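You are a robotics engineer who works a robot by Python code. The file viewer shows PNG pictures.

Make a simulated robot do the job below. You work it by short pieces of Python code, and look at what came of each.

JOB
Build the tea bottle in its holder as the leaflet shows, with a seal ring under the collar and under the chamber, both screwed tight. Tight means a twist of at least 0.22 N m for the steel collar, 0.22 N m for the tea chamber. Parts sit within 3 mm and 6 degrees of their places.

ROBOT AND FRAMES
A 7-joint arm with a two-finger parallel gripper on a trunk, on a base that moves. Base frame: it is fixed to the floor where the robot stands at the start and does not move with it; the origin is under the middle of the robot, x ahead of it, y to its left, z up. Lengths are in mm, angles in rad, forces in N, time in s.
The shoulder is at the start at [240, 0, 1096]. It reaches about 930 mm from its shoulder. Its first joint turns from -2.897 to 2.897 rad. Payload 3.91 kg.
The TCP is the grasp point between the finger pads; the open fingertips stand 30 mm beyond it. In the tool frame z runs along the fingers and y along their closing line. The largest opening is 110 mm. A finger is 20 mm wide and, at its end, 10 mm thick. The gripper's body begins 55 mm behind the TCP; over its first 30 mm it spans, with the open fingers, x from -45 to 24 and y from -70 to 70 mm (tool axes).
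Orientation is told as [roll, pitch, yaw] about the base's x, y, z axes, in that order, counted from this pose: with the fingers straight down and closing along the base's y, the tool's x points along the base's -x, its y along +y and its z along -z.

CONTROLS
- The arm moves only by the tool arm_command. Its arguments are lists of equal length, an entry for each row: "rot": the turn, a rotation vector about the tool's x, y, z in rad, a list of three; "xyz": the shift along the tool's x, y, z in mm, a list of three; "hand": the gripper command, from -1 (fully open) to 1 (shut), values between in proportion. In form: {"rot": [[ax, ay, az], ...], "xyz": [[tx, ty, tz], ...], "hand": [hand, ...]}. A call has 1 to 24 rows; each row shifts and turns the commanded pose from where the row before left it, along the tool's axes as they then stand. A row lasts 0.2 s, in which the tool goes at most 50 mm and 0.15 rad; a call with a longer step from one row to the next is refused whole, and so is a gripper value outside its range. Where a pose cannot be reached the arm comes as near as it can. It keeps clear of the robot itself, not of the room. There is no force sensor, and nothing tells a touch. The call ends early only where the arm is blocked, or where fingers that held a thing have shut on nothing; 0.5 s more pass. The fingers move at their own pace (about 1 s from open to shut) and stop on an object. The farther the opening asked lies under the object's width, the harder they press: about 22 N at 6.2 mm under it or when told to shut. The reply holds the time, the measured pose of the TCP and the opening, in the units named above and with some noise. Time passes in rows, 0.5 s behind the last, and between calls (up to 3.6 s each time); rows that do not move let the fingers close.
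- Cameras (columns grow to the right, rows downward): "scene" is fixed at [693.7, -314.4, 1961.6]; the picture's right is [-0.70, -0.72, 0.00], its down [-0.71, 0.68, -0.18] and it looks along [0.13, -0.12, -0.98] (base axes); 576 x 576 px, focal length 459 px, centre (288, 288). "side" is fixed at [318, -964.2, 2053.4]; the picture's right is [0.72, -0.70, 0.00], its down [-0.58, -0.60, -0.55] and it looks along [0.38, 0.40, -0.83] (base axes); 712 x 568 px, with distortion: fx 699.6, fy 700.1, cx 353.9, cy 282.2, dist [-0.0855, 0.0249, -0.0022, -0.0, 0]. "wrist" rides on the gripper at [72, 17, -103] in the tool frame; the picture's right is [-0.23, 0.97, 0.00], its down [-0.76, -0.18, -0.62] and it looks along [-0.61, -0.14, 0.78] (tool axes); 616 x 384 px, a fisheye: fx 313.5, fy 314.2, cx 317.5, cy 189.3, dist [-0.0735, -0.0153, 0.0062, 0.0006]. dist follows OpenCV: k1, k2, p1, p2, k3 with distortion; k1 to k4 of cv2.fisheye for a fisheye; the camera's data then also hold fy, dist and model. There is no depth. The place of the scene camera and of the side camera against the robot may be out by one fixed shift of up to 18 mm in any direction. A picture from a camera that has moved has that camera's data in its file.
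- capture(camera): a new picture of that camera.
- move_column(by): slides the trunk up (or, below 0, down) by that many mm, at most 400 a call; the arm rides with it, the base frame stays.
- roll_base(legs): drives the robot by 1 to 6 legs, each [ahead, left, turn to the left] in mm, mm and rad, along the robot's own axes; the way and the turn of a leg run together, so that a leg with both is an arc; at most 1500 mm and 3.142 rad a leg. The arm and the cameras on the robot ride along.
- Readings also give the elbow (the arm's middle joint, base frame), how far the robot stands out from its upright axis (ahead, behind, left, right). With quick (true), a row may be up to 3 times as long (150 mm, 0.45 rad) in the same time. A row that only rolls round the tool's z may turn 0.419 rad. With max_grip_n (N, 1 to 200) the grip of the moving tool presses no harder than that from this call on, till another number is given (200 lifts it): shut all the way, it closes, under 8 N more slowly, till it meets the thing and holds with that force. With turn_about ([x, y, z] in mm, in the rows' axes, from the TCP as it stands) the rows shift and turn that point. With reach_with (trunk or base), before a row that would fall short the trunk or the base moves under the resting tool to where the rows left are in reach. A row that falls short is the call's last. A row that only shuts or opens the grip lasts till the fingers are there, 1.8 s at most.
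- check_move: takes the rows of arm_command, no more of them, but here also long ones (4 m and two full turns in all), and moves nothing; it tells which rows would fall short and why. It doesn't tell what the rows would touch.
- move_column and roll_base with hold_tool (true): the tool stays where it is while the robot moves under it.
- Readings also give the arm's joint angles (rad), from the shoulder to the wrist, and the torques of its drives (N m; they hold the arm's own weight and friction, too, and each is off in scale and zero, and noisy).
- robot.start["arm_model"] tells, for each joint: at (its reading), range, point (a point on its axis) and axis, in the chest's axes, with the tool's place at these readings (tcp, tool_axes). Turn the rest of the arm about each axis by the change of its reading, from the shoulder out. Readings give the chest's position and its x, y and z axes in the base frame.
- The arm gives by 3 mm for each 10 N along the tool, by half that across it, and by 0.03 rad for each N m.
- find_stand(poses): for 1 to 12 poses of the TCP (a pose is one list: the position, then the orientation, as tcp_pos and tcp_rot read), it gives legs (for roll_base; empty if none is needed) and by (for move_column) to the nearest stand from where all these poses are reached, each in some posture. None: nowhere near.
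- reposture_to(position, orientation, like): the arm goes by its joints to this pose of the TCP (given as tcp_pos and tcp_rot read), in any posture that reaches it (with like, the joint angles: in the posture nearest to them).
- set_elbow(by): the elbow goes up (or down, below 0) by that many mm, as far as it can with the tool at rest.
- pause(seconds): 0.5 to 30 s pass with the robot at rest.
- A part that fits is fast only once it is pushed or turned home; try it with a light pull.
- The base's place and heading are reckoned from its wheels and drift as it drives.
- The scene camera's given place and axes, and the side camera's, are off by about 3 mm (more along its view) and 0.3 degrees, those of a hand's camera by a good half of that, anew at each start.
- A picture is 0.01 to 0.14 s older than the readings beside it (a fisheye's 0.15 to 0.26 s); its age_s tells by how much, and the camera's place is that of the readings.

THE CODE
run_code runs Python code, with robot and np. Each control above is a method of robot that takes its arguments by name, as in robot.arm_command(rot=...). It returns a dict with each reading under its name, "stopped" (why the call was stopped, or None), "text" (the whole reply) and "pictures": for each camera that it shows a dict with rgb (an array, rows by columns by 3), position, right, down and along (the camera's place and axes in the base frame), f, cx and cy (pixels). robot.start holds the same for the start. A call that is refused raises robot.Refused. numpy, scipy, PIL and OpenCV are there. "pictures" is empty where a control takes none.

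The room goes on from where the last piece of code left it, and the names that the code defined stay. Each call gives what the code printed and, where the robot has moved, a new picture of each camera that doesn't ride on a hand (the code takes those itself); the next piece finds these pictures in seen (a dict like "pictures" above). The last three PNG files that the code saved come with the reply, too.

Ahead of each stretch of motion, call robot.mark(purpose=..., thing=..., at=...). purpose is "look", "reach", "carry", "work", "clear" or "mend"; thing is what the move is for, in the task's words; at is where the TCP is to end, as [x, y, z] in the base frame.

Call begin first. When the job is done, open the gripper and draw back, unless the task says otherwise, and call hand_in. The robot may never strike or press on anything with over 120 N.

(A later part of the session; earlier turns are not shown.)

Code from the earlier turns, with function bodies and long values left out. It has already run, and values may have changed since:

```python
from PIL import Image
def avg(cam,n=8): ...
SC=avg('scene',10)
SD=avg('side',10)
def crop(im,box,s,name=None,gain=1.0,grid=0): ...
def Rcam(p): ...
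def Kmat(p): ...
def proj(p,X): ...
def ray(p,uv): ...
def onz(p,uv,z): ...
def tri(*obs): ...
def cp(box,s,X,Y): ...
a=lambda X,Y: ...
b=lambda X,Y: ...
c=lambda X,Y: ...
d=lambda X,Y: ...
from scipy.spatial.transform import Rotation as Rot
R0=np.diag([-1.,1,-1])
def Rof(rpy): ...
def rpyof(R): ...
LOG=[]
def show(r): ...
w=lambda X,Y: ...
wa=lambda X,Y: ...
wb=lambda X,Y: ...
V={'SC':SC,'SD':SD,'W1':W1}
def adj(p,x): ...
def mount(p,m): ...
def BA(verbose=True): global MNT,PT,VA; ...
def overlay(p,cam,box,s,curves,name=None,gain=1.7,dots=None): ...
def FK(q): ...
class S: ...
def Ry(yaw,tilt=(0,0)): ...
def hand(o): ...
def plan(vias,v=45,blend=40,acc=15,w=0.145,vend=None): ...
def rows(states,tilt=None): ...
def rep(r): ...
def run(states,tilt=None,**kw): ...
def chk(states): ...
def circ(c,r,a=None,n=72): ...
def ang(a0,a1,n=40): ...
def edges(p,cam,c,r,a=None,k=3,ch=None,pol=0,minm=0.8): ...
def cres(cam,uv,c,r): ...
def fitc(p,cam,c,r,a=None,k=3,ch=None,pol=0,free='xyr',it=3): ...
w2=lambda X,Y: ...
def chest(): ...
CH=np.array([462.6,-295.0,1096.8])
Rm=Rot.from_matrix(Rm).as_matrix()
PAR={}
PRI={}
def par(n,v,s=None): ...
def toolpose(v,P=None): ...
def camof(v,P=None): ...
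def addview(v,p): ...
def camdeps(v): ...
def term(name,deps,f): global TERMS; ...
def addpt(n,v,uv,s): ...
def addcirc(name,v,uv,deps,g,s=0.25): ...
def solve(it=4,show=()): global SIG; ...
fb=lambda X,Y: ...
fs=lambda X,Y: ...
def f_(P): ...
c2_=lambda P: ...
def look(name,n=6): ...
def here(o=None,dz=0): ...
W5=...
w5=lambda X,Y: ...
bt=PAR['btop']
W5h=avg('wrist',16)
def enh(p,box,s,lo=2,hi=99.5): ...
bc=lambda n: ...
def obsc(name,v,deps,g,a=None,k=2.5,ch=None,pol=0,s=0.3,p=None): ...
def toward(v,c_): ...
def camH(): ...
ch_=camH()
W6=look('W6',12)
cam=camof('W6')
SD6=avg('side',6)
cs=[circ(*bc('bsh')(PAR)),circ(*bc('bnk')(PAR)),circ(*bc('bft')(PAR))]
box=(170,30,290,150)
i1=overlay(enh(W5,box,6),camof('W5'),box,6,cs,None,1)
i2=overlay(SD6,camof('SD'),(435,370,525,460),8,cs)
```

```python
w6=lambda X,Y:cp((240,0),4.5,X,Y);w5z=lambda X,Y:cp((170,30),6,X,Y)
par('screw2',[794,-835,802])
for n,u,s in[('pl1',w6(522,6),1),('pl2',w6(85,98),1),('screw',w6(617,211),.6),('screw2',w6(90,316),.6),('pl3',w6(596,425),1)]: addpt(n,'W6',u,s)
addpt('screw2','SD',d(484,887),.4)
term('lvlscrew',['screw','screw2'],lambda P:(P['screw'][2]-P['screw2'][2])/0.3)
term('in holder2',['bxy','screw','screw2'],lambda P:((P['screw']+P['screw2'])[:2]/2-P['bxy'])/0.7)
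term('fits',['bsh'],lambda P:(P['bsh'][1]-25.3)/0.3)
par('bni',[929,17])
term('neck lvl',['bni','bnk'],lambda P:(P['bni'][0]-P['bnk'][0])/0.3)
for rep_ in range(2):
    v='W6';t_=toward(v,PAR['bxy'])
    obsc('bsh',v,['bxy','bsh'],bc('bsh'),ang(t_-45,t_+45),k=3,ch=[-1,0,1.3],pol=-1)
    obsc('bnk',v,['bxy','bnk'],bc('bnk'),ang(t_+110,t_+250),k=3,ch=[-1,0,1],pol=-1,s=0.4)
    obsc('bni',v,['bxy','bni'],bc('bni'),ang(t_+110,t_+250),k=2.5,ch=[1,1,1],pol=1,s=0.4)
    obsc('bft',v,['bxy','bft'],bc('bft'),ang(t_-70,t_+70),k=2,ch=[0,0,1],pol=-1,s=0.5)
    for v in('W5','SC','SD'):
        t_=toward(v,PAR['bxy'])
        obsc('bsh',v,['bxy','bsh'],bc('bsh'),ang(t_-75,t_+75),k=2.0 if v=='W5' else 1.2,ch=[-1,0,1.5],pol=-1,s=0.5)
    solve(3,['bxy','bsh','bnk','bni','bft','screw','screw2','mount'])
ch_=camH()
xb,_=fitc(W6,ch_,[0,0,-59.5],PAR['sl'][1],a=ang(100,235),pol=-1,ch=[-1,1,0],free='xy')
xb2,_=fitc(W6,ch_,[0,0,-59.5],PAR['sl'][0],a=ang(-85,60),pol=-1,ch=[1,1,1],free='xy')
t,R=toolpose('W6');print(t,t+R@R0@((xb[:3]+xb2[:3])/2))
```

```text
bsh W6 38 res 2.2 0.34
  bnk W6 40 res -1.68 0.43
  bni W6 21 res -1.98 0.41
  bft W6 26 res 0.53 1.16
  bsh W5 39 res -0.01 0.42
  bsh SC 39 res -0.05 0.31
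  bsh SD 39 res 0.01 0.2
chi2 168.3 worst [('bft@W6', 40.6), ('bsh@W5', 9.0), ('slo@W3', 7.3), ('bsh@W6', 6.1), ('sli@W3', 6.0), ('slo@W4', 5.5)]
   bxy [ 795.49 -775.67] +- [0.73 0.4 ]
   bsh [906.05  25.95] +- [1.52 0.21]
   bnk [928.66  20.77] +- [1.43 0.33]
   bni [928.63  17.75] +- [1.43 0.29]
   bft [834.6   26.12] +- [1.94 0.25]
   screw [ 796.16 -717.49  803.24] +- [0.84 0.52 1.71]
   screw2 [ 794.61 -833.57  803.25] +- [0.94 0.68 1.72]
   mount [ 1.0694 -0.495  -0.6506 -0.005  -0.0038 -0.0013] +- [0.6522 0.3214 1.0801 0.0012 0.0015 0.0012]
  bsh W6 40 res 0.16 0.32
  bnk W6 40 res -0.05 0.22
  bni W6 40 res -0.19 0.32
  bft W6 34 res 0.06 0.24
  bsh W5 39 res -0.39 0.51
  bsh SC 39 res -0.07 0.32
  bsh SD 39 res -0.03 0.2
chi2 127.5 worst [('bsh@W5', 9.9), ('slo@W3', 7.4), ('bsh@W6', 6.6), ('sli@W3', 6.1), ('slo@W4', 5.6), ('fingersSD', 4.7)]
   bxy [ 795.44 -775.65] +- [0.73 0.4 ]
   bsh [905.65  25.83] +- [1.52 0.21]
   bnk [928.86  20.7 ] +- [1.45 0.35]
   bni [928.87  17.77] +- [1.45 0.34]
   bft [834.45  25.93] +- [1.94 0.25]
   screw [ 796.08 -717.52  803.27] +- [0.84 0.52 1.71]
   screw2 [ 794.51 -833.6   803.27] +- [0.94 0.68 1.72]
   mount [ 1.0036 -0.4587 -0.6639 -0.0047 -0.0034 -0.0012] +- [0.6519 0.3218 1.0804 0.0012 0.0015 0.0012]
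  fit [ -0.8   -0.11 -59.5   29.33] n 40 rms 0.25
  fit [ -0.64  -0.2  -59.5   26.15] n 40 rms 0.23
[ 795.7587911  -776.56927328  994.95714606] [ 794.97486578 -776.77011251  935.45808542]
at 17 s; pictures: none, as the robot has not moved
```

```python
def act():
    t,R,_=FK(LOG[-1]['joint angles']);return t+CH,R
r=run(plan([(796.2,-774.9,974,0,0)],v=12,acc=8))
W7=look('W7',8);print(act()[0],W7['position']-camof('W7')['position'])
v='W7';t_=toward(v,PAR['bxy'])
xn,_=fitc(W7,camof(v),*bc('bnk')(PAR),a=ang(t_+100,t_+260),ch=[-1,0,1],pol=-1,free='xy')
xn2,_=fitc(W7,camH(),[0,0,PAR['bnk'][0]-act()[0][2]],PAR['bnk'][1],a=ang(t_+100,t_+260),ch=[-1,0,1],pol=-1,free='xy')
box=(240,0,400,170)
cs=[circ(*bc('bsh')(PAR)),circ(*bc('bnk')(PAR)),circ(*bc('bft')(PAR))]
i1=overlay(enh(W7,box,6),camof(v),box,4.5,[],None,1);i2=overlay(enh(W7,box,6),camof(v),box,4.5,cs,None,1)
Image.fromarray(np.hstack([i1,i2])).save('a.png')
```

```text
t 17.5 stop None cmd [ 796.2 -774.9  974. ] 0.0 | err [-0.3  1.3 -1. ] [-0.001  0.001 -0.001] | grip 58.6
   q [0.281, 1.841, 1.611, 1.651, 1.302, 1.511, 1.223] tau [0.7, 18.67, -7.71, 0.43, -0.08, -0.23, -0.11] elbow [887.5, -423.5, 1191.7] trunk [-611.0, 71.0] cmd-FK [ 463.3 -295.  1096.6] FKrot [0.001  0.0019 0.0003]
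[ 795.48116874 -774.94813216  974.16276408] [ 0.92712068  0.032643   -0.28393063]
  fit [ 792.62 -775.19  928.86   20.7 ] n 9 rms 0.66
  fit [ -2.9   -0.27 -45.3   20.7 ] n 9 rms 0.65
at 18 s; pictures: scene, side, a.png
```

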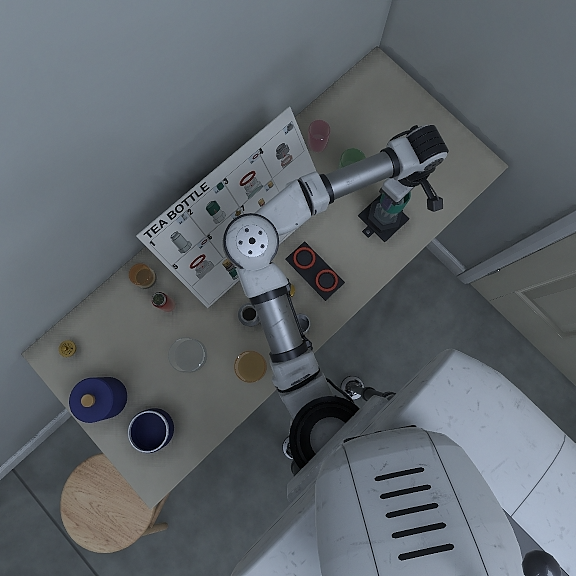

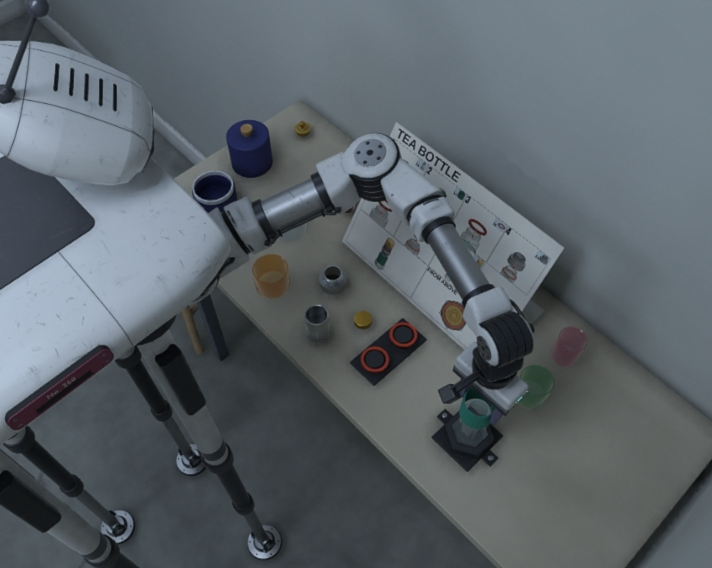

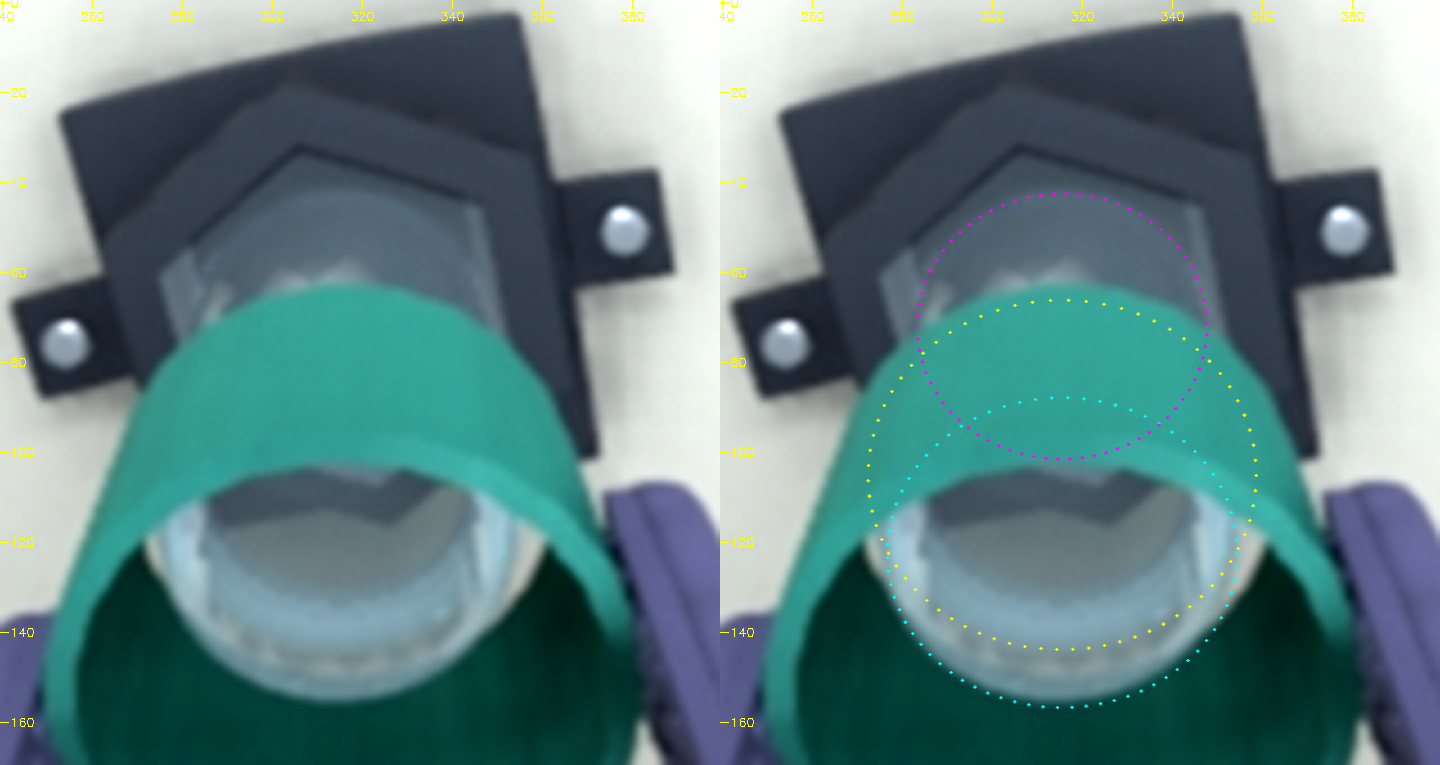

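```python
for n,u,s in[('pl1',w6(521,11),1),('pl2',w6(57,114),1),('screw',w6(625,230),.4),('screw2',w6(66,344),.4),('pl3',w6(600,457),1)]: addpt(n,'W7',u,s)
obsc('bnk','W7',['bxy','bnk'],bc('bnk'),ang(t_+140,t_+220),k=3,ch=[1,1,1],pol=-1,s=0.4)
obsc('bft','W7',['bxy','bft'],bc('bft'),ang(t_-70,t_+70),k=2,ch=[0,0,1],pol=-1,s=0.5)
PRI['eW7'][1][:3]=0.6
solve(2,['bxy','bsh','bnk','bft','eW7'])
t,R=toolpose('W7');e=PAR['bxy']-(t+R@R0@((xb[:3]+xb2[:3])/2))[:2];print('need',e)
tx,ty=S.p[:2]+np.clip(e,-1.5,1.5)*0.85
r=run([(tx,ty,971,0,0),(tx,ty,968,0,0),(tx,ty,965,0,0),(tx,ty,962,0,0),(tx,ty,958,0,0),(tx,ty,955,0,0)])
W8=look('W8',6);print(act()[0])
ch_=camH()
fitc(W8,ch_,[0,0,-59.5],PAR['sl'][1],a=ang(100,235),pol=-1,ch=[-1,1,0],free='xy')
crop(W8['fl'],(200,0,440,230),4,'a.png',1.7,20);
```

```text
bnk W7 40 res 1.44 0.37
  bft W7 37 res -0.97 0.43
chi2 135.3 worst [('bsh@W5', 9.5), ('slo@W3', 7.4), ('bsh@W6', 6.9), ('sli@W3', 6.1), ('slo@W4', 5.6), ('fingersSD', 4.9)]
   bxy [ 795.25 -775.7 ] +- [0.72 0.38]
   bsh [905.81  25.89] +- [1.49 0.2 ]
   bnk [928.91  20.68] +- [1.41 0.34]
   bft [834.8   26.04] +- [1.84 0.22]
   eW7 [ 0.7847  0.148   0.175  -0.0002 -0.0002 -0.    ] +- [0.3188 0.3052 0.4246 0.0008 0.0008 0.0008]
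need [-0.18862827 -0.79690189]
t 19.1 stop None cmd [ 796.  -775.6  955. ] 0.0 | err [-1.1  1.1  0.2] [-0.001  0.001  0.001] | grip 58.6
   q [0.284, 1.819, 1.635, 1.66, 1.328, 1.487, 1.216] tau [0.35, 18.48, -7.59, 0.92, -0.01, -0.27, -0.13] elbow [888.0, -427.0, 1182.5] trunk [-611.0, 71.0] cmd-FK [ 463.3 -295.  1095.5] FKrot [ 0.0003  0.0003 -0.0001]
[ 795.37299045 -775.60594421  956.25714598]
  fit [ -0.97  -0.14 -59.5   29.33] n 40 rms 0.18
at 19 s; pictures: scene, side, a.png
```

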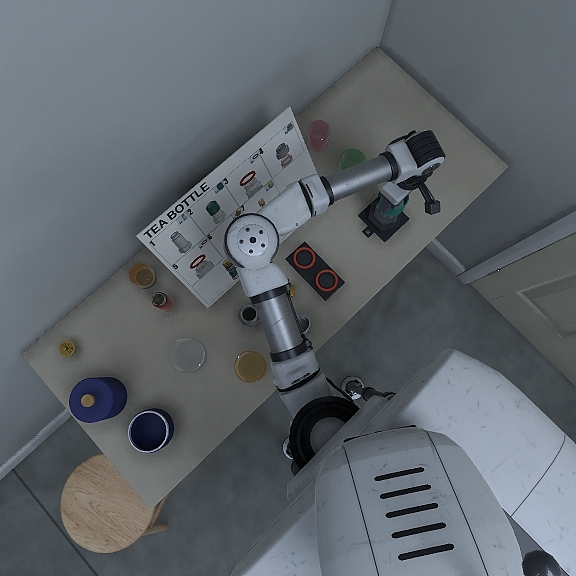

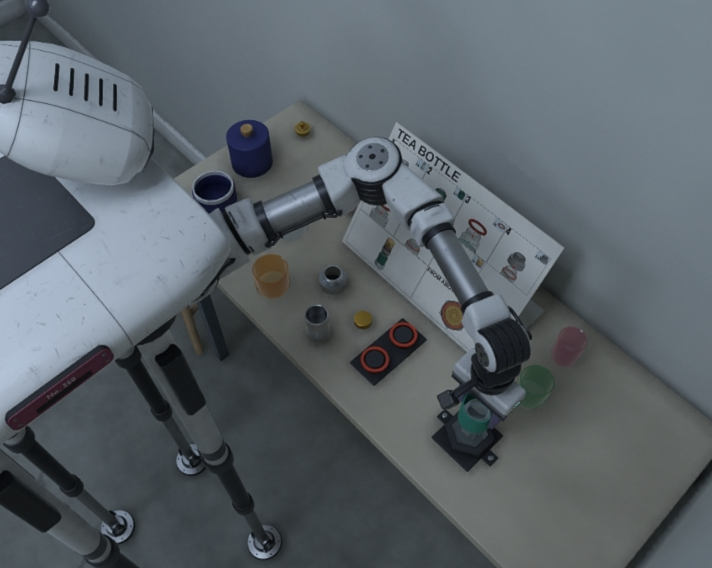

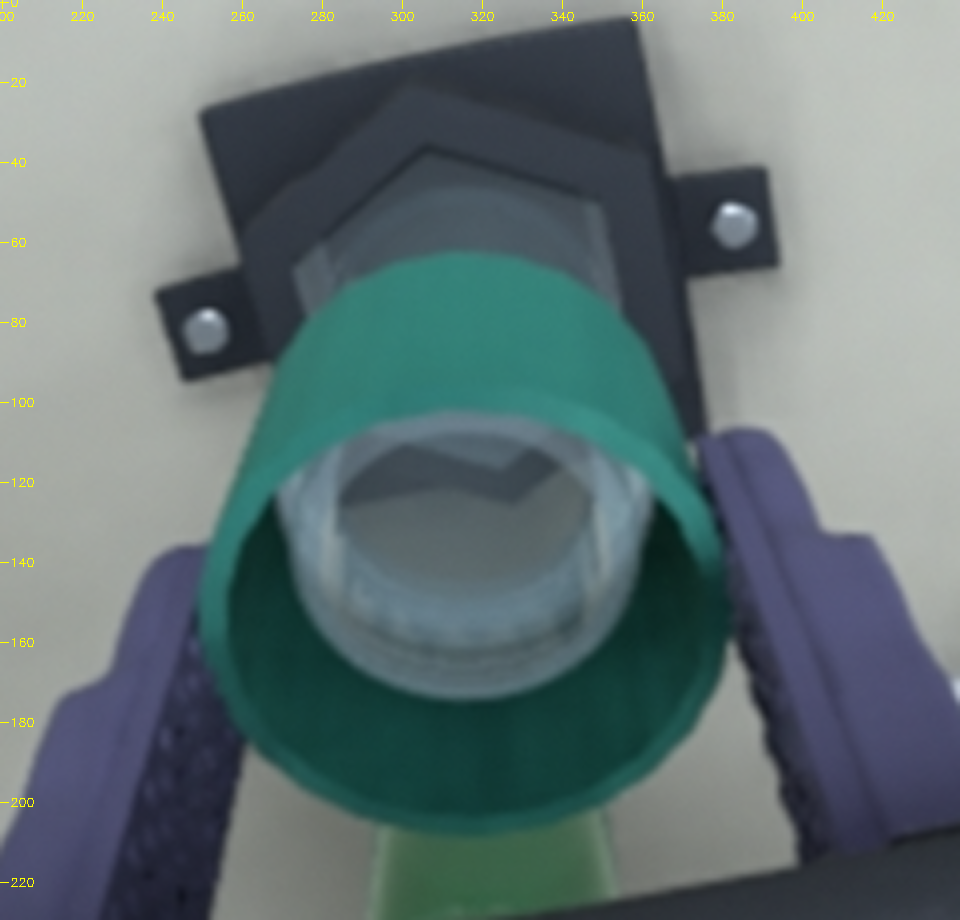

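```python
w8=lambda X,Y:cp((200,0),4,X,Y)
for n,u,s in[('screw',w8(734,226),.4),('screw2',w8(206,331),.4)]: addpt(n,'W8',u,s)
obsc('bnk','W8',['bxy','bnk'],bc('bnk'),ang(t_+105,t_+255),k=3,ch=[1,1,1],pol=-1,s=0.4)
r=run([(tx,ty,z,0,0) for z in(947,935,922,910,902,897,894,892)])
W9=look('W9',10);print(act()[0])
fitc(W9,camH(),[-0.9,-0.1,-59.5],PAR['sl'][1],a=ang(100,235),pol=-1,ch=[-1,1,0],free='z')
box=(220,30,420,250)
cs=[circ(*bc('bsh')(PAR)),circ(*bc('bnk')(PAR)),circ(*bc('bft')(PAR))]
i1=overlay(enh(W9,box,6),camof('W9'),box,3.7,[],None,1);i2=overlay(enh(W9,box,6),camof('W9'),box,3.7,cs,None,1)
Image.fromarray(np.hstack([i1,i2])).save('a.png')
```

```text
bnk W8 40 res 0.39 0.59
t 20.7 stop None cmd [ 796.  -775.6  892. ] 0.0 | err [-0.8  0.3  4.7] [-0.001 -0.001  0.001] | grip 58.6
   q [0.295, 1.744, 1.716, 1.674, 1.41, 1.41, 1.199] tau [1.64, 14.99, -4.77, 1.56, 0.0, -0.62, -0.18] elbow [892.7, -431.8, 1156.6] trunk [-611.0, 71.0] cmd-FK [ 463.7 -294.3 1091.9] FKrot [-0.      0.0014 -0.0007]
[ 794.98168653 -776.26287946  896.86565496]
  fit [ -0.9   -0.1  -59.99  29.33] n 40 rms 0.19
at 21 s; pictures: scene, side, a.png
```

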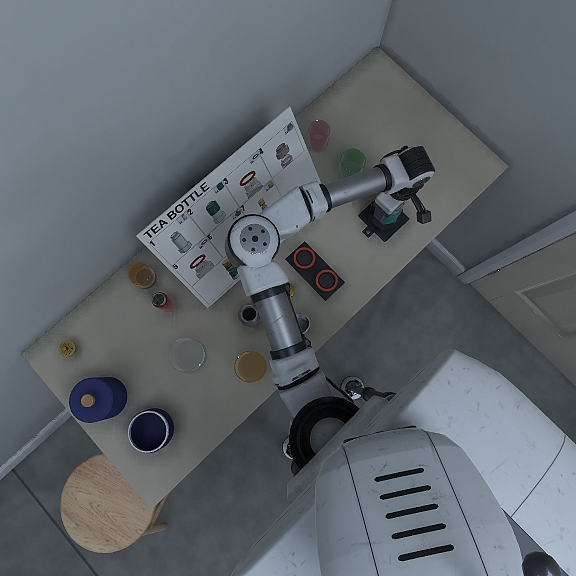

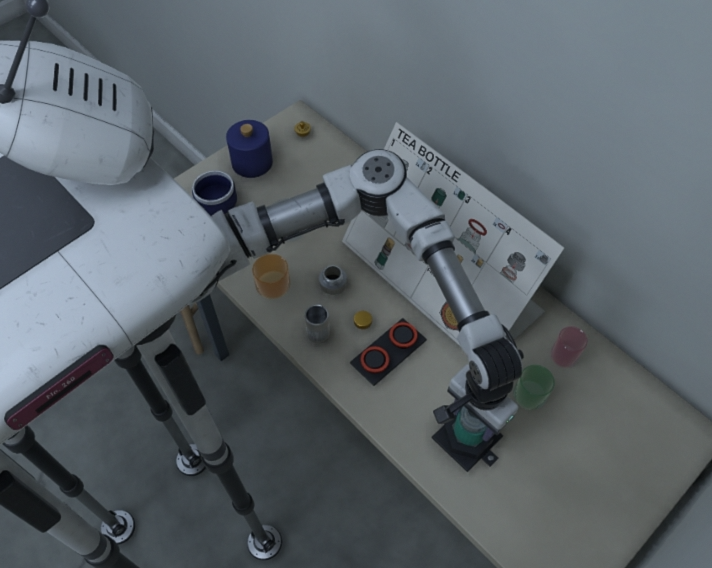

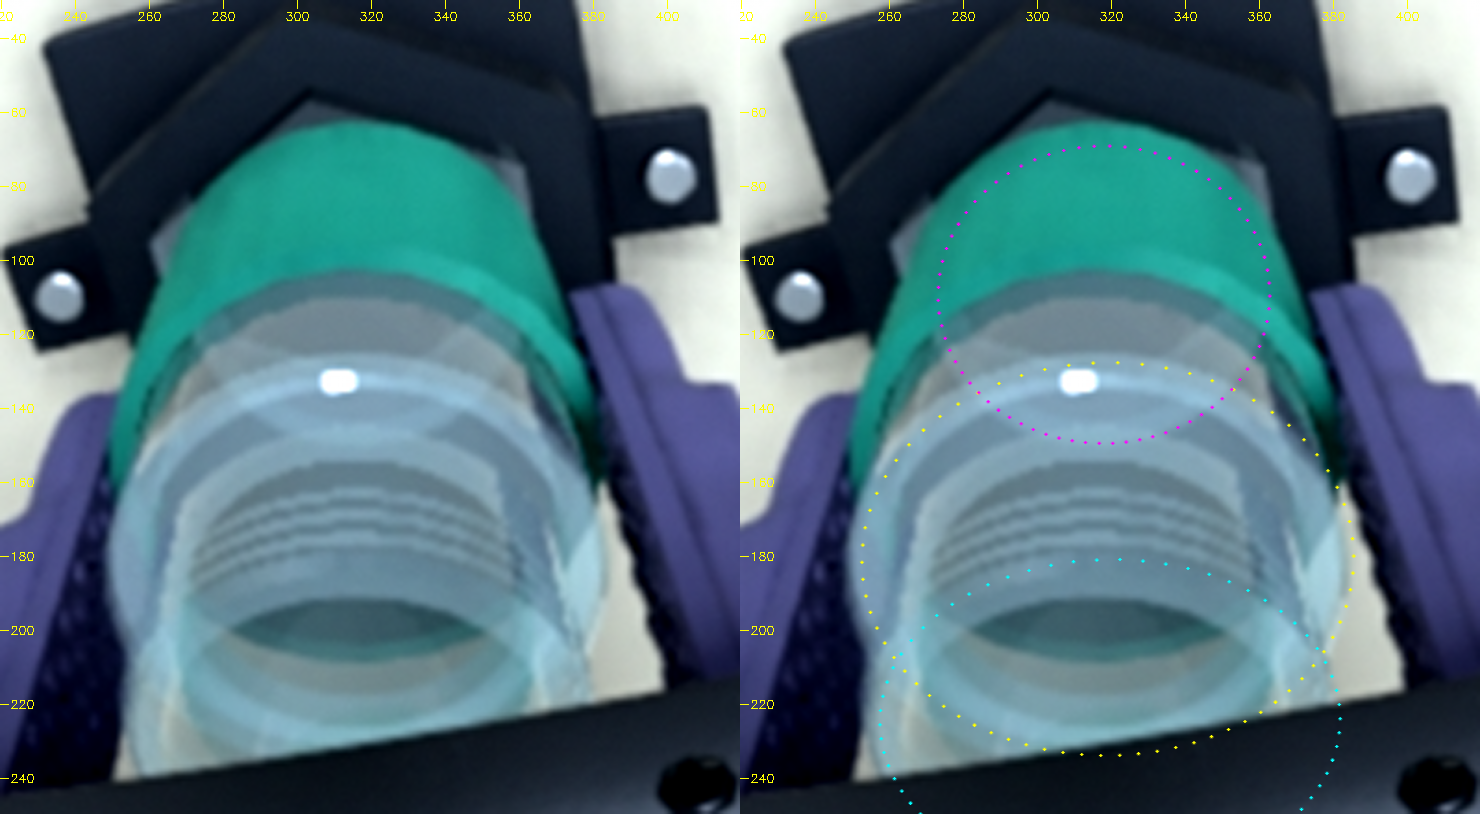

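```python
w9=lambda X,Y:cp((220,30),3.7,X,Y)
for n,u,s in[('screw',w9(670,176),.5),('screw2',w9(59,298),.5),('pl2',w9(41,47),1)]: addpt(n,'W9',u,s)
par('hx1',[780,-746,836]);par('hx2',[778,-804,836])
for v,f_,u1,u2 in[('W6',w6,(484,180),(181,247)),('W7',w6,(482,203),(158,277)),('W8',w8,(601,202),(292,267)),('W9',w9,(514,145),(148,243))]:
    addpt('hx1',v,f_(*u1),0.8);addpt('hx2',v,f_(*u2),0.8)
term('hxl',['hx1','hx2','bft'],lambda P:np.array([P['hx1'][2]-P['bft'][0],P['hx2'][2]-P['bft'][0]])/0.3)
solve(3,['bxy','bsh','bnk','bft','hx1','hx2','screw','screw2','mount','eW8','eW9','ringA','ringB'])
x_,_=fitc(W9,camof('W9'),[794.3,-776.5,PAR['bsh'][0]],25.7,a=ang(60,275),ch=[-1,0,1.3],pol=0,free='xyr',k=2)
```

```text
chi2 167.1 worst [('hx1@W9', 18.4), ('bsh@W5', 9.9), ('slo@W3', 7.5), ('bsh@W6', 7.0), ('prior eW6', 6.3), ('sli@W3', 6.1)]
   bxy [ 795.19 -776.11] +- [0.7  0.32]
   bsh [905.2   25.92] +- [1.45 0.2 ]
   bnk [928.24  20.86] +- [1.32 0.27]
   bft [833.53  26.06] +- [1.75 0.22]
   hx1 [ 777.08 -746.72  833.49] +- [0.82 0.44 1.77]
   hx2 [ 777.67 -805.26  833.53] +- [0.81 0.54 1.77]
   screw [ 795.65 -717.8   802.9 ] +- [0.75 0.38 1.5 ]
   screw2 [ 793.82 -833.86  802.9 ] +- [0.77 0.49 1.51]
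   mount [ 0.9762 -0.2964 -0.8618 -0.0041 -0.0026 -0.0006] +- [0.6458 0.3126 1.0769 0.0011 0.0014 0.0012]
   eW8 [ 0.0079  0.0169  0.0571 -0.0002  0.0001  0.0001] +- [0.2415 0.212  0.2879 0.0008 0.0008 0.0008]
   eW9 [ 0.3455  0.501   0.0396  0.0002 -0.0001 -0.0001] +- [0.2606 0.246  0.3245 0.0008 0.0008 0.0008]
   ringA [ 858.68 -546.98  819.44] +- [0.85 0.53 1.49]
   ringB [ 778.58 -546.39  819.49] +- [0.8  0.61 1.55]
  fit [ 794.83 -776.25  905.2    25.99] n 38 rms 0.49
at 21 s; pictures: none, as the robot has not moved
```

```python
robot.mark(purpose='work',thing='green sleeve',at=[796,-776,895])
r=run([(tx,ty,z,0,0) for z in(889.5,887)])
W10=look('W10',8);print(act()[0])
fitc(W10,camH(),[-0.9,-0.1,-59.5],PAR['sl'][1],a=ang(100,235),pol=-1,ch=[-1,1,0],free='z')
box=(220,30,420,250)
i1=overlay(enh(W9,box,6),camof('W9'),box,3.7,[],None,1);i2=overlay(enh(W10,box,6),camof('W9'),box,3.7,[],None,1)
Image.fromarray(np.hstack([i1,i2])).save('a.png')
```

```text
t 21.5 stop None cmd [ 796.  -775.6  887. ] 0.0 | err [-0.9  0.3  9.7] [-0.003 -0.001  0.001] | grip 58.6
   q [0.295, 1.742, 1.717, 1.672, 1.412, 1.41, 1.201] tau [2.45, 10.24, -1.06, 2.12, 0.05, -1.02, -0.15] elbow [892.7, -431.8, 1156.6] trunk [-611.0, 71.0] cmd-FK [ 462.8 -294.2 1087.9] FKrot [ 0.0004  0.001  -0.0009]
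[ 795.83286714 -776.35906725  895.87611713]
  fit [ -0.9   -0.1  -60.    29.34] n 40 rms 0.23
at 22 s; pictures: scene, side, a.png
```

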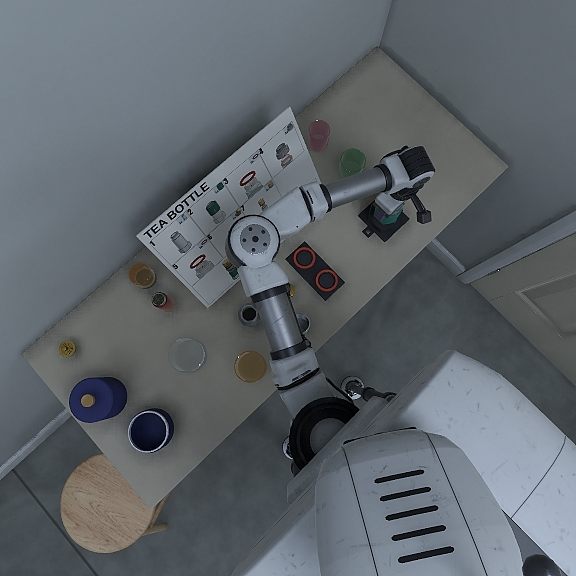

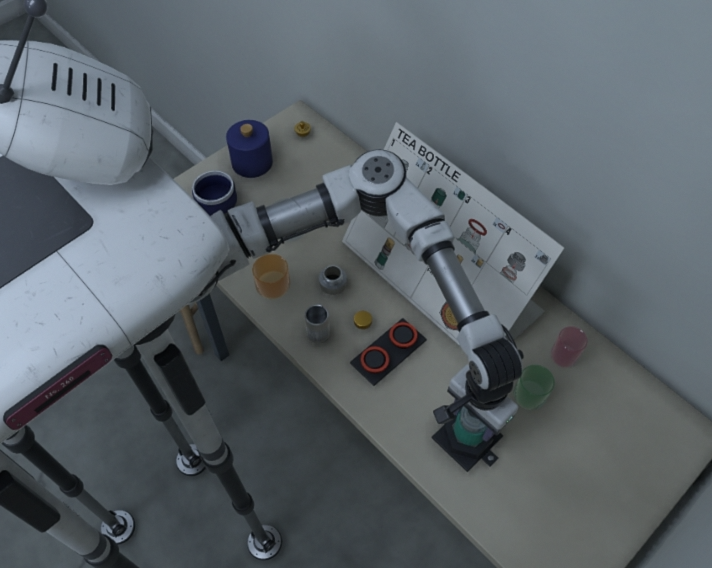

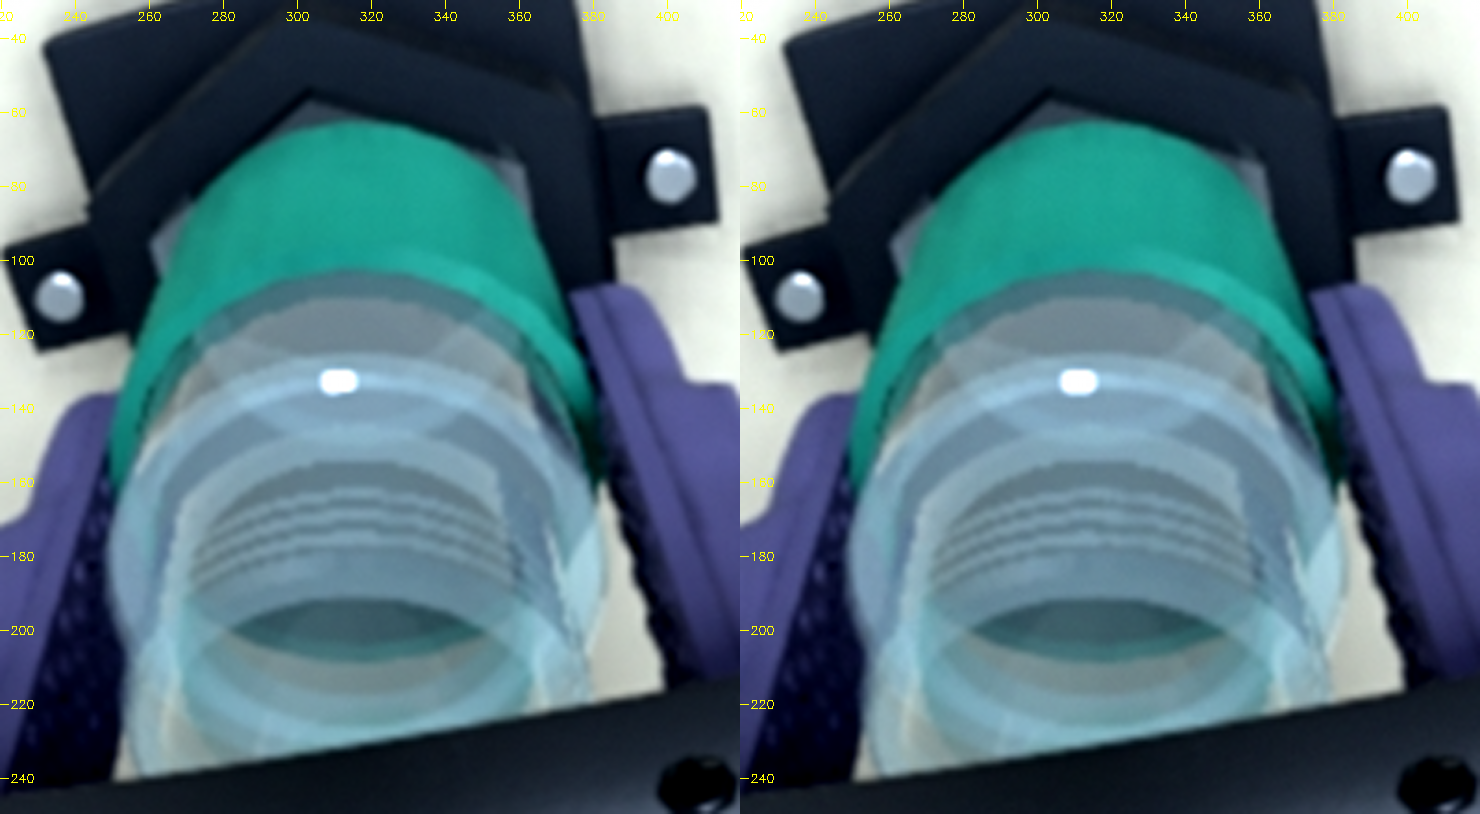

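```python
robot.mark(purpose='clear',thing='green sleeve',at=[796,-776,975])
r=run([(795.5,-775.8,896,0,0),(795.5,-775.8,896,0,76)])
robot.mark(purpose='reach',thing='seal ring',at=[779,-546,845])
r=run(plan([(795.5,-775.8,990,0,76),(779,-560,965,0,76),(778.6,-546.4,895,0,76)],blend=[30,70]))
W11=look('W11',10)
crop(W11['fl'],(0,0,616,260),2.4,'c.png',1.9,50);
crop(W11['fl'],(250,40,400,220),5,'b.png',2.6,20);
```

```text
t 22.4 stop None cmd [ 795.5 -775.8  896. ] 0.0 | err [0.5 0.6 0.2] [-0.001 -0.001  0.001] | grip 76.4
   q [0.293, 1.744, 1.717, 1.676, 1.412, 1.408, 1.197] tau [0.39, 18.94, -7.72, 1.44, -0.05, -0.21, -0.17] elbow [892.7, -431.8, 1156.6] trunk [-611.0, 71.0] cmd-FK [ 462.5 -295.  1096.4] FKrot [-0.0013  0.0002  0.0012]
t 25.0 stop None cmd [ 778.6 -546.4  895. ] 0.0 | err [-0.1 -0.5 -0.9] [-0.001 -0.001  0.001] | grip 76.4
   q [-0.325, 1.785, 1.648, 2.386, 1.477, 1.361, 1.098] tau [1.04, 13.61, -6.31, 1.63, -0.08, -0.2, -0.16] elbow [909.1, -217.1, 1172.6] trunk [-611.0, 71.0] cmd-FK [ 463.  -295.  1097.3] FKrot [-0.0014  0.0015  0.0008]
at 25 s; pictures: scene, side, c.png, b.png
```

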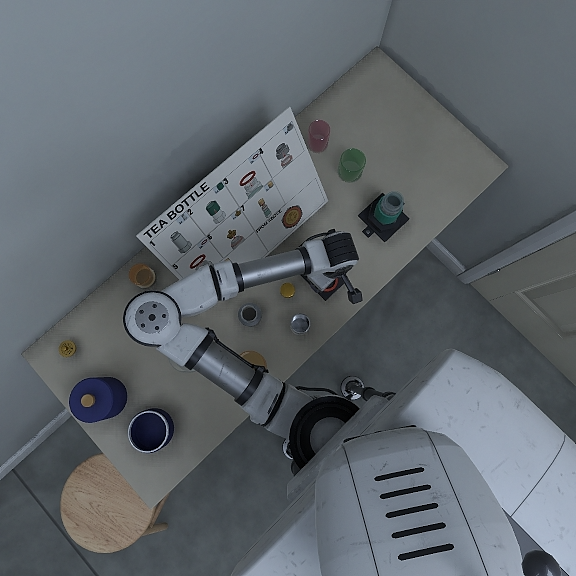

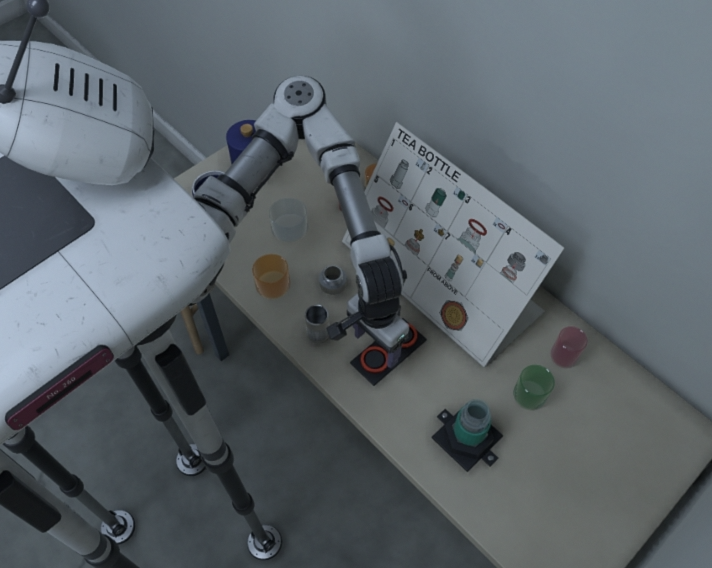

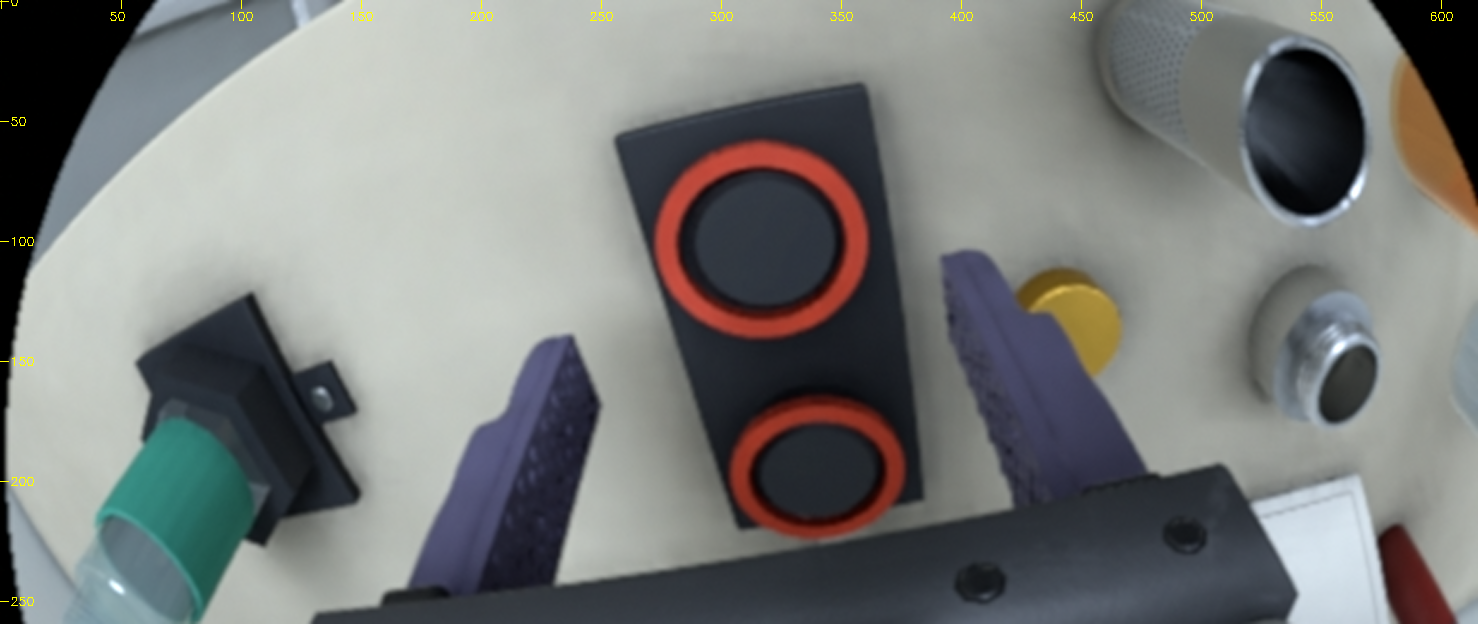

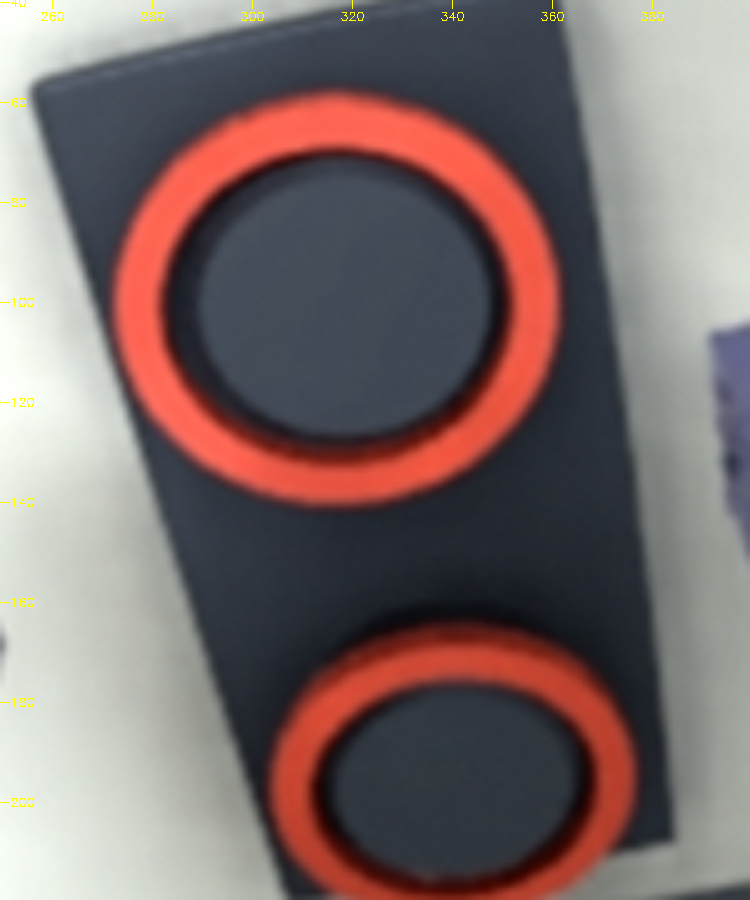

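```python
def fuse(p,r):
    t,R,_=FK(r['joint angles']);Rr=Rof(r['tcp_rot']);Rc=Rcam(p).T@Rm.T
    Rf=Rot.from_matrix([R,Rr,Rc]).mean().as_matrix()
    tc=np.array(p['position'])-Rf@np.array([72,17.4,-102.7])
    return (t+np.array(r['tcp_pos'])-CH+tc-CH)/3,Rf
for v in V:
    if v[0]=='W':
        r_=[r for r in LOG if r['joint angles']==V[v]['q']][0];V[v]['fk']=fuse(V[v],r_)
        print(v,(V[v]['fk'][1].T@(V[v]['position']-np.array(r_['tcp_pos']))).round(1),(np.array(r_['tcp_pos'])-FK(V[v]['q'])[0]-CH).round(1))
def look(name,n=6):
    p=avg('wrist',n);p['q']=LOG[-1]['joint angles'];p['grip']=LOG[-1]['grip_width'];p['fk']=fuse(p,LOG[-1]);addview(name,p);print(name,'tcp',(p['fk'][0]+CH).round(2));return p
# sleeve seated on the foot
par('sl3',[794.8,-776])
g=lambda P:(np.r_[P['sl3'],P['bft'][0]],P['sl'][1]);obsc('slb','W9',['sl3','bft','sl'],g,ang(100,235),k=4,ch=[-1,1,0],pol=-1)
g=lambda P:(np.r_[P['sl3'],P['bft'][0]+P['sl'][2]],P['sl'][0]);obsc('sli','W9',['sl3','bft','sl'],g,ang(115,220),k=5,ch=[-1,1,0],pol=1)
par('rg',[21.5,28,4])
def ringobs(n,v,k=3,skip=()):
    t_=toward(v,PAR[n]);RC=[1,-1,0]
    if 0 not in skip: obsc(n+'to',v,[n,'rg'],lambda P:(P[n],P['rg'][1]),ang(t_+95,t_+265),k,RC,-1)
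    if 1 not in skip: obsc(n+'ti',v,[n,'rg'],lambda P:(P[n],P['rg'][0]),ang(t_-80,t_+80),k,RC,1)
    if 2 not in skip: obsc(n+'bo',v,[n,'rg'],lambda P:(P[n]-[0,0,P['rg'][2]],P['rg'][1]),ang(t_-75,t_+75),k,RC,-1,0.35)
ringobs('ringB','W11');ringobs('ringA','W11',skip=(0,2))
t_=toward('W11',PAR['ringB']);obsc('ringBti2','W11',['ringB','rg'],lambda P:(P['ringB'],P['rg'][0]),ang(t_+100,t_+260),2,[1,-1,0],1,0.35)
for n,u,s in[('tray1',w2(924,498),1.2),('tray4',w2(738,529),1.2),('tray2',w2(865,83),1.2),('tray3',w2(614,136),1.2),('screw',w2(322,399),.8),('leaf bl',w2(1360,475),1.2),('collar top',w2(1347,384),0.8)]: addpt(n,'W11',u,s)
solve(3,['mount','ringA','ringB','rg','bxy','bft','bsh','bnk','sl','sl3','sleeve top','collar top','tray2'])
cam=camof('W11');rg=PAR['rg']
overlay(W11,cam,(250,40,400,230),5,[circ(PAR[n]-[0,0,dz],r_,n=48) for n in('ringA','ringB') for dz,r_ in((0,rg[0]),(0,rg[1]),(rg[2],rg[1]))],'a.png',2.2);
```

```text
W1 [  72.2   18.3 -102.3] [-0.5  0.5 -0.8]
W2 [  71.9   16.6 -102.4] [ 0.4 -0.2  0.9]
W3 [  72.4   19.5 -102.1] [ 0.1 -0.8  0.3]
W4 [  72.2   17.8 -103. ] [-0.   0.  -1.2]
W5 [  70.9   18.2 -102. ] [-0.8  0.4  0.6]
W6 [  72.7   18.2 -101.6] [ 0.2 -0.2  0.6]
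W7 [  72.4   15.1 -104.6] [ 0.4  1.3 -1.2]
W8 [  71.9   16.4 -103.4] [-0.5  1.1 -1.1]
W9 [  72.6   18.  -102.6] [ 0.2  1.  -0.2]
W10 [  72.6   17.9 -102.5] [-0.7  1.1  0.8]
W11 [  72.3   17.9 -103.9] [ 0.3 -0.5 -0.4]
  slb W9 40 res 0.06 0.79
  sli W9 40 res 1.81 0.92
  ringBto W11 40 res 1.17 0.25
  ringBti W11 40 res -0.51 0.32
  ringBbo W11 40 res 0.44 0.34
  ringAti W11 40 res -0.81 0.41
  ringBti2 W11 39 res 0.92 0.36
chi2 198.1 worst [('hx1@W9', 20.0), ('prior eW6', 8.7), ('bsh@W5', 8.6), ('slo@W3', 8.2), ('bsh@W6', 7.6), ('sli@W3', 6.7)]
   mount [ 1.2376 -0.0537 -0.9513 -0.0035 -0.0039  0.0008] +- [0.6404 0.3017 1.0714 0.001  0.0014 0.0011]
   ringA [ 858.41 -546.98  819.22] +- [0.81 0.35 1.27]
   ringB [ 778.45 -546.47  819.4 ] +- [0.7  0.34 1.3 ]
   rg [21.44 27.61  2.9 ] +- [0.1  0.14 0.79]
   bxy [ 794.74 -775.66] +- [0.68 0.31]
   bft [836.26  26.22] +- [1.36 0.22]
   bsh [906.03  25.98] +- [1.35 0.2 ]
   bnk [928.68  20.79] +- [1.28 0.27]
   sl [26.4  29.6  49.15] +- [0.11 0.12 0.38]
   sl3 [ 794.67 -775.58] +- [0.72 0.35]
   sleeve top [1004.28 -122.12  847.42] +- [0.74 0.41 1.19]
   collar top [ 851.48 -348.17  833.4 ] +- [0.92 0.73 1.63]
   tray2 [ 744.71 -510.78  801.11] +- [0.85 0.61 1.47]
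at 25 s; pictures: a.png
```

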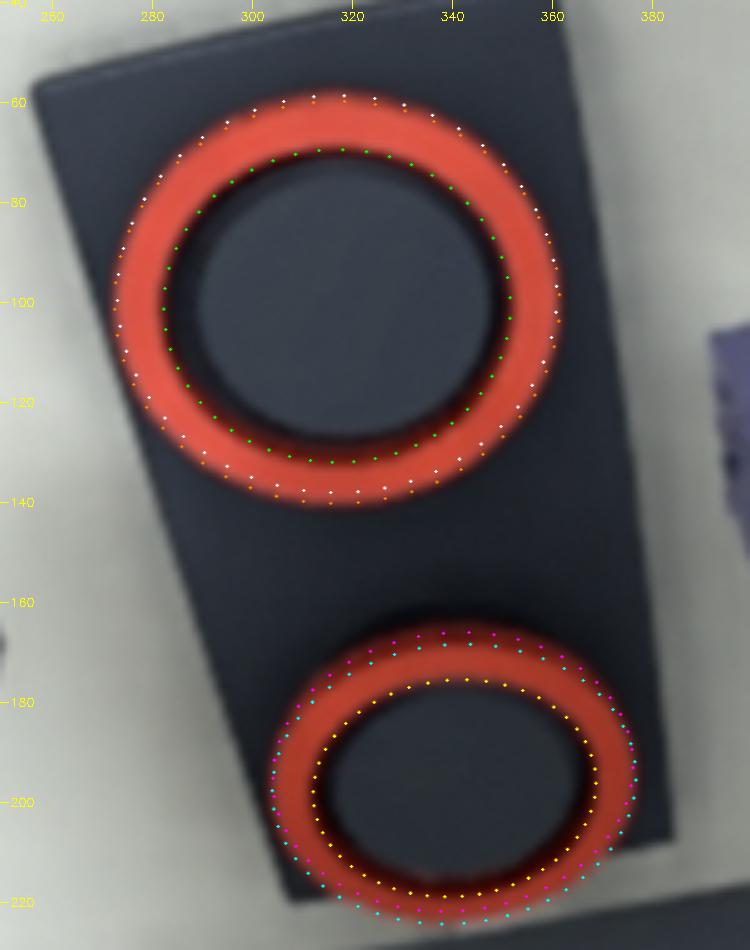

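```python
t_=toward('W11',PAR['ringA']);obsc('ringAbo','W11',['ringA','rg'],lambda P:(P['ringA']-[0,0,5],P['rg'][1]),ang(t_-50,t_+50),1.2,[1,-1,0],-1,0.5)
par('rg',[21.44,27.6,5],[2,2,0.3])
r=run(plan([(778.5,-546.3,843.3,0,76)],v=25,acc=12))
W12=look('W12',8)
cam=camof('W12');rg=PAR['rg']
overlay(W12,cam,(200,70,440,230),5,[circ(PAR[n]-[0,0,dz],r_,n=48) for n in('ringB',) for dz,r_ in((0,rg[0]),(0,rg[1]),(rg[2],rg[1]))],'a.png',2.2);
```

```text
ringAbo W11 40 res 0.13 0.2
t 26.2 stop None cmd [ 778.5 -546.3  843.3] 0.0 | err [-1.  -0.1  0. ] [-0.001 -0.001  0.001] | grip 76.4
   q [-0.291, 1.726, 1.792, 2.375, 1.621, 1.306, 1.068] tau [0.52, 13.81, -6.2, 2.27, -0.05, -0.23, -0.16] elbow [916.6, -225.1, 1143.5] trunk [-611.0, 71.0] cmd-FK [ 463.1 -294.7 1096.3] FKrot [0.0002 0.0004 0.0003]
W12 tcp [ 777.57 -546.1   843.82]
at 26 s; pictures: scene, side, a.png
```

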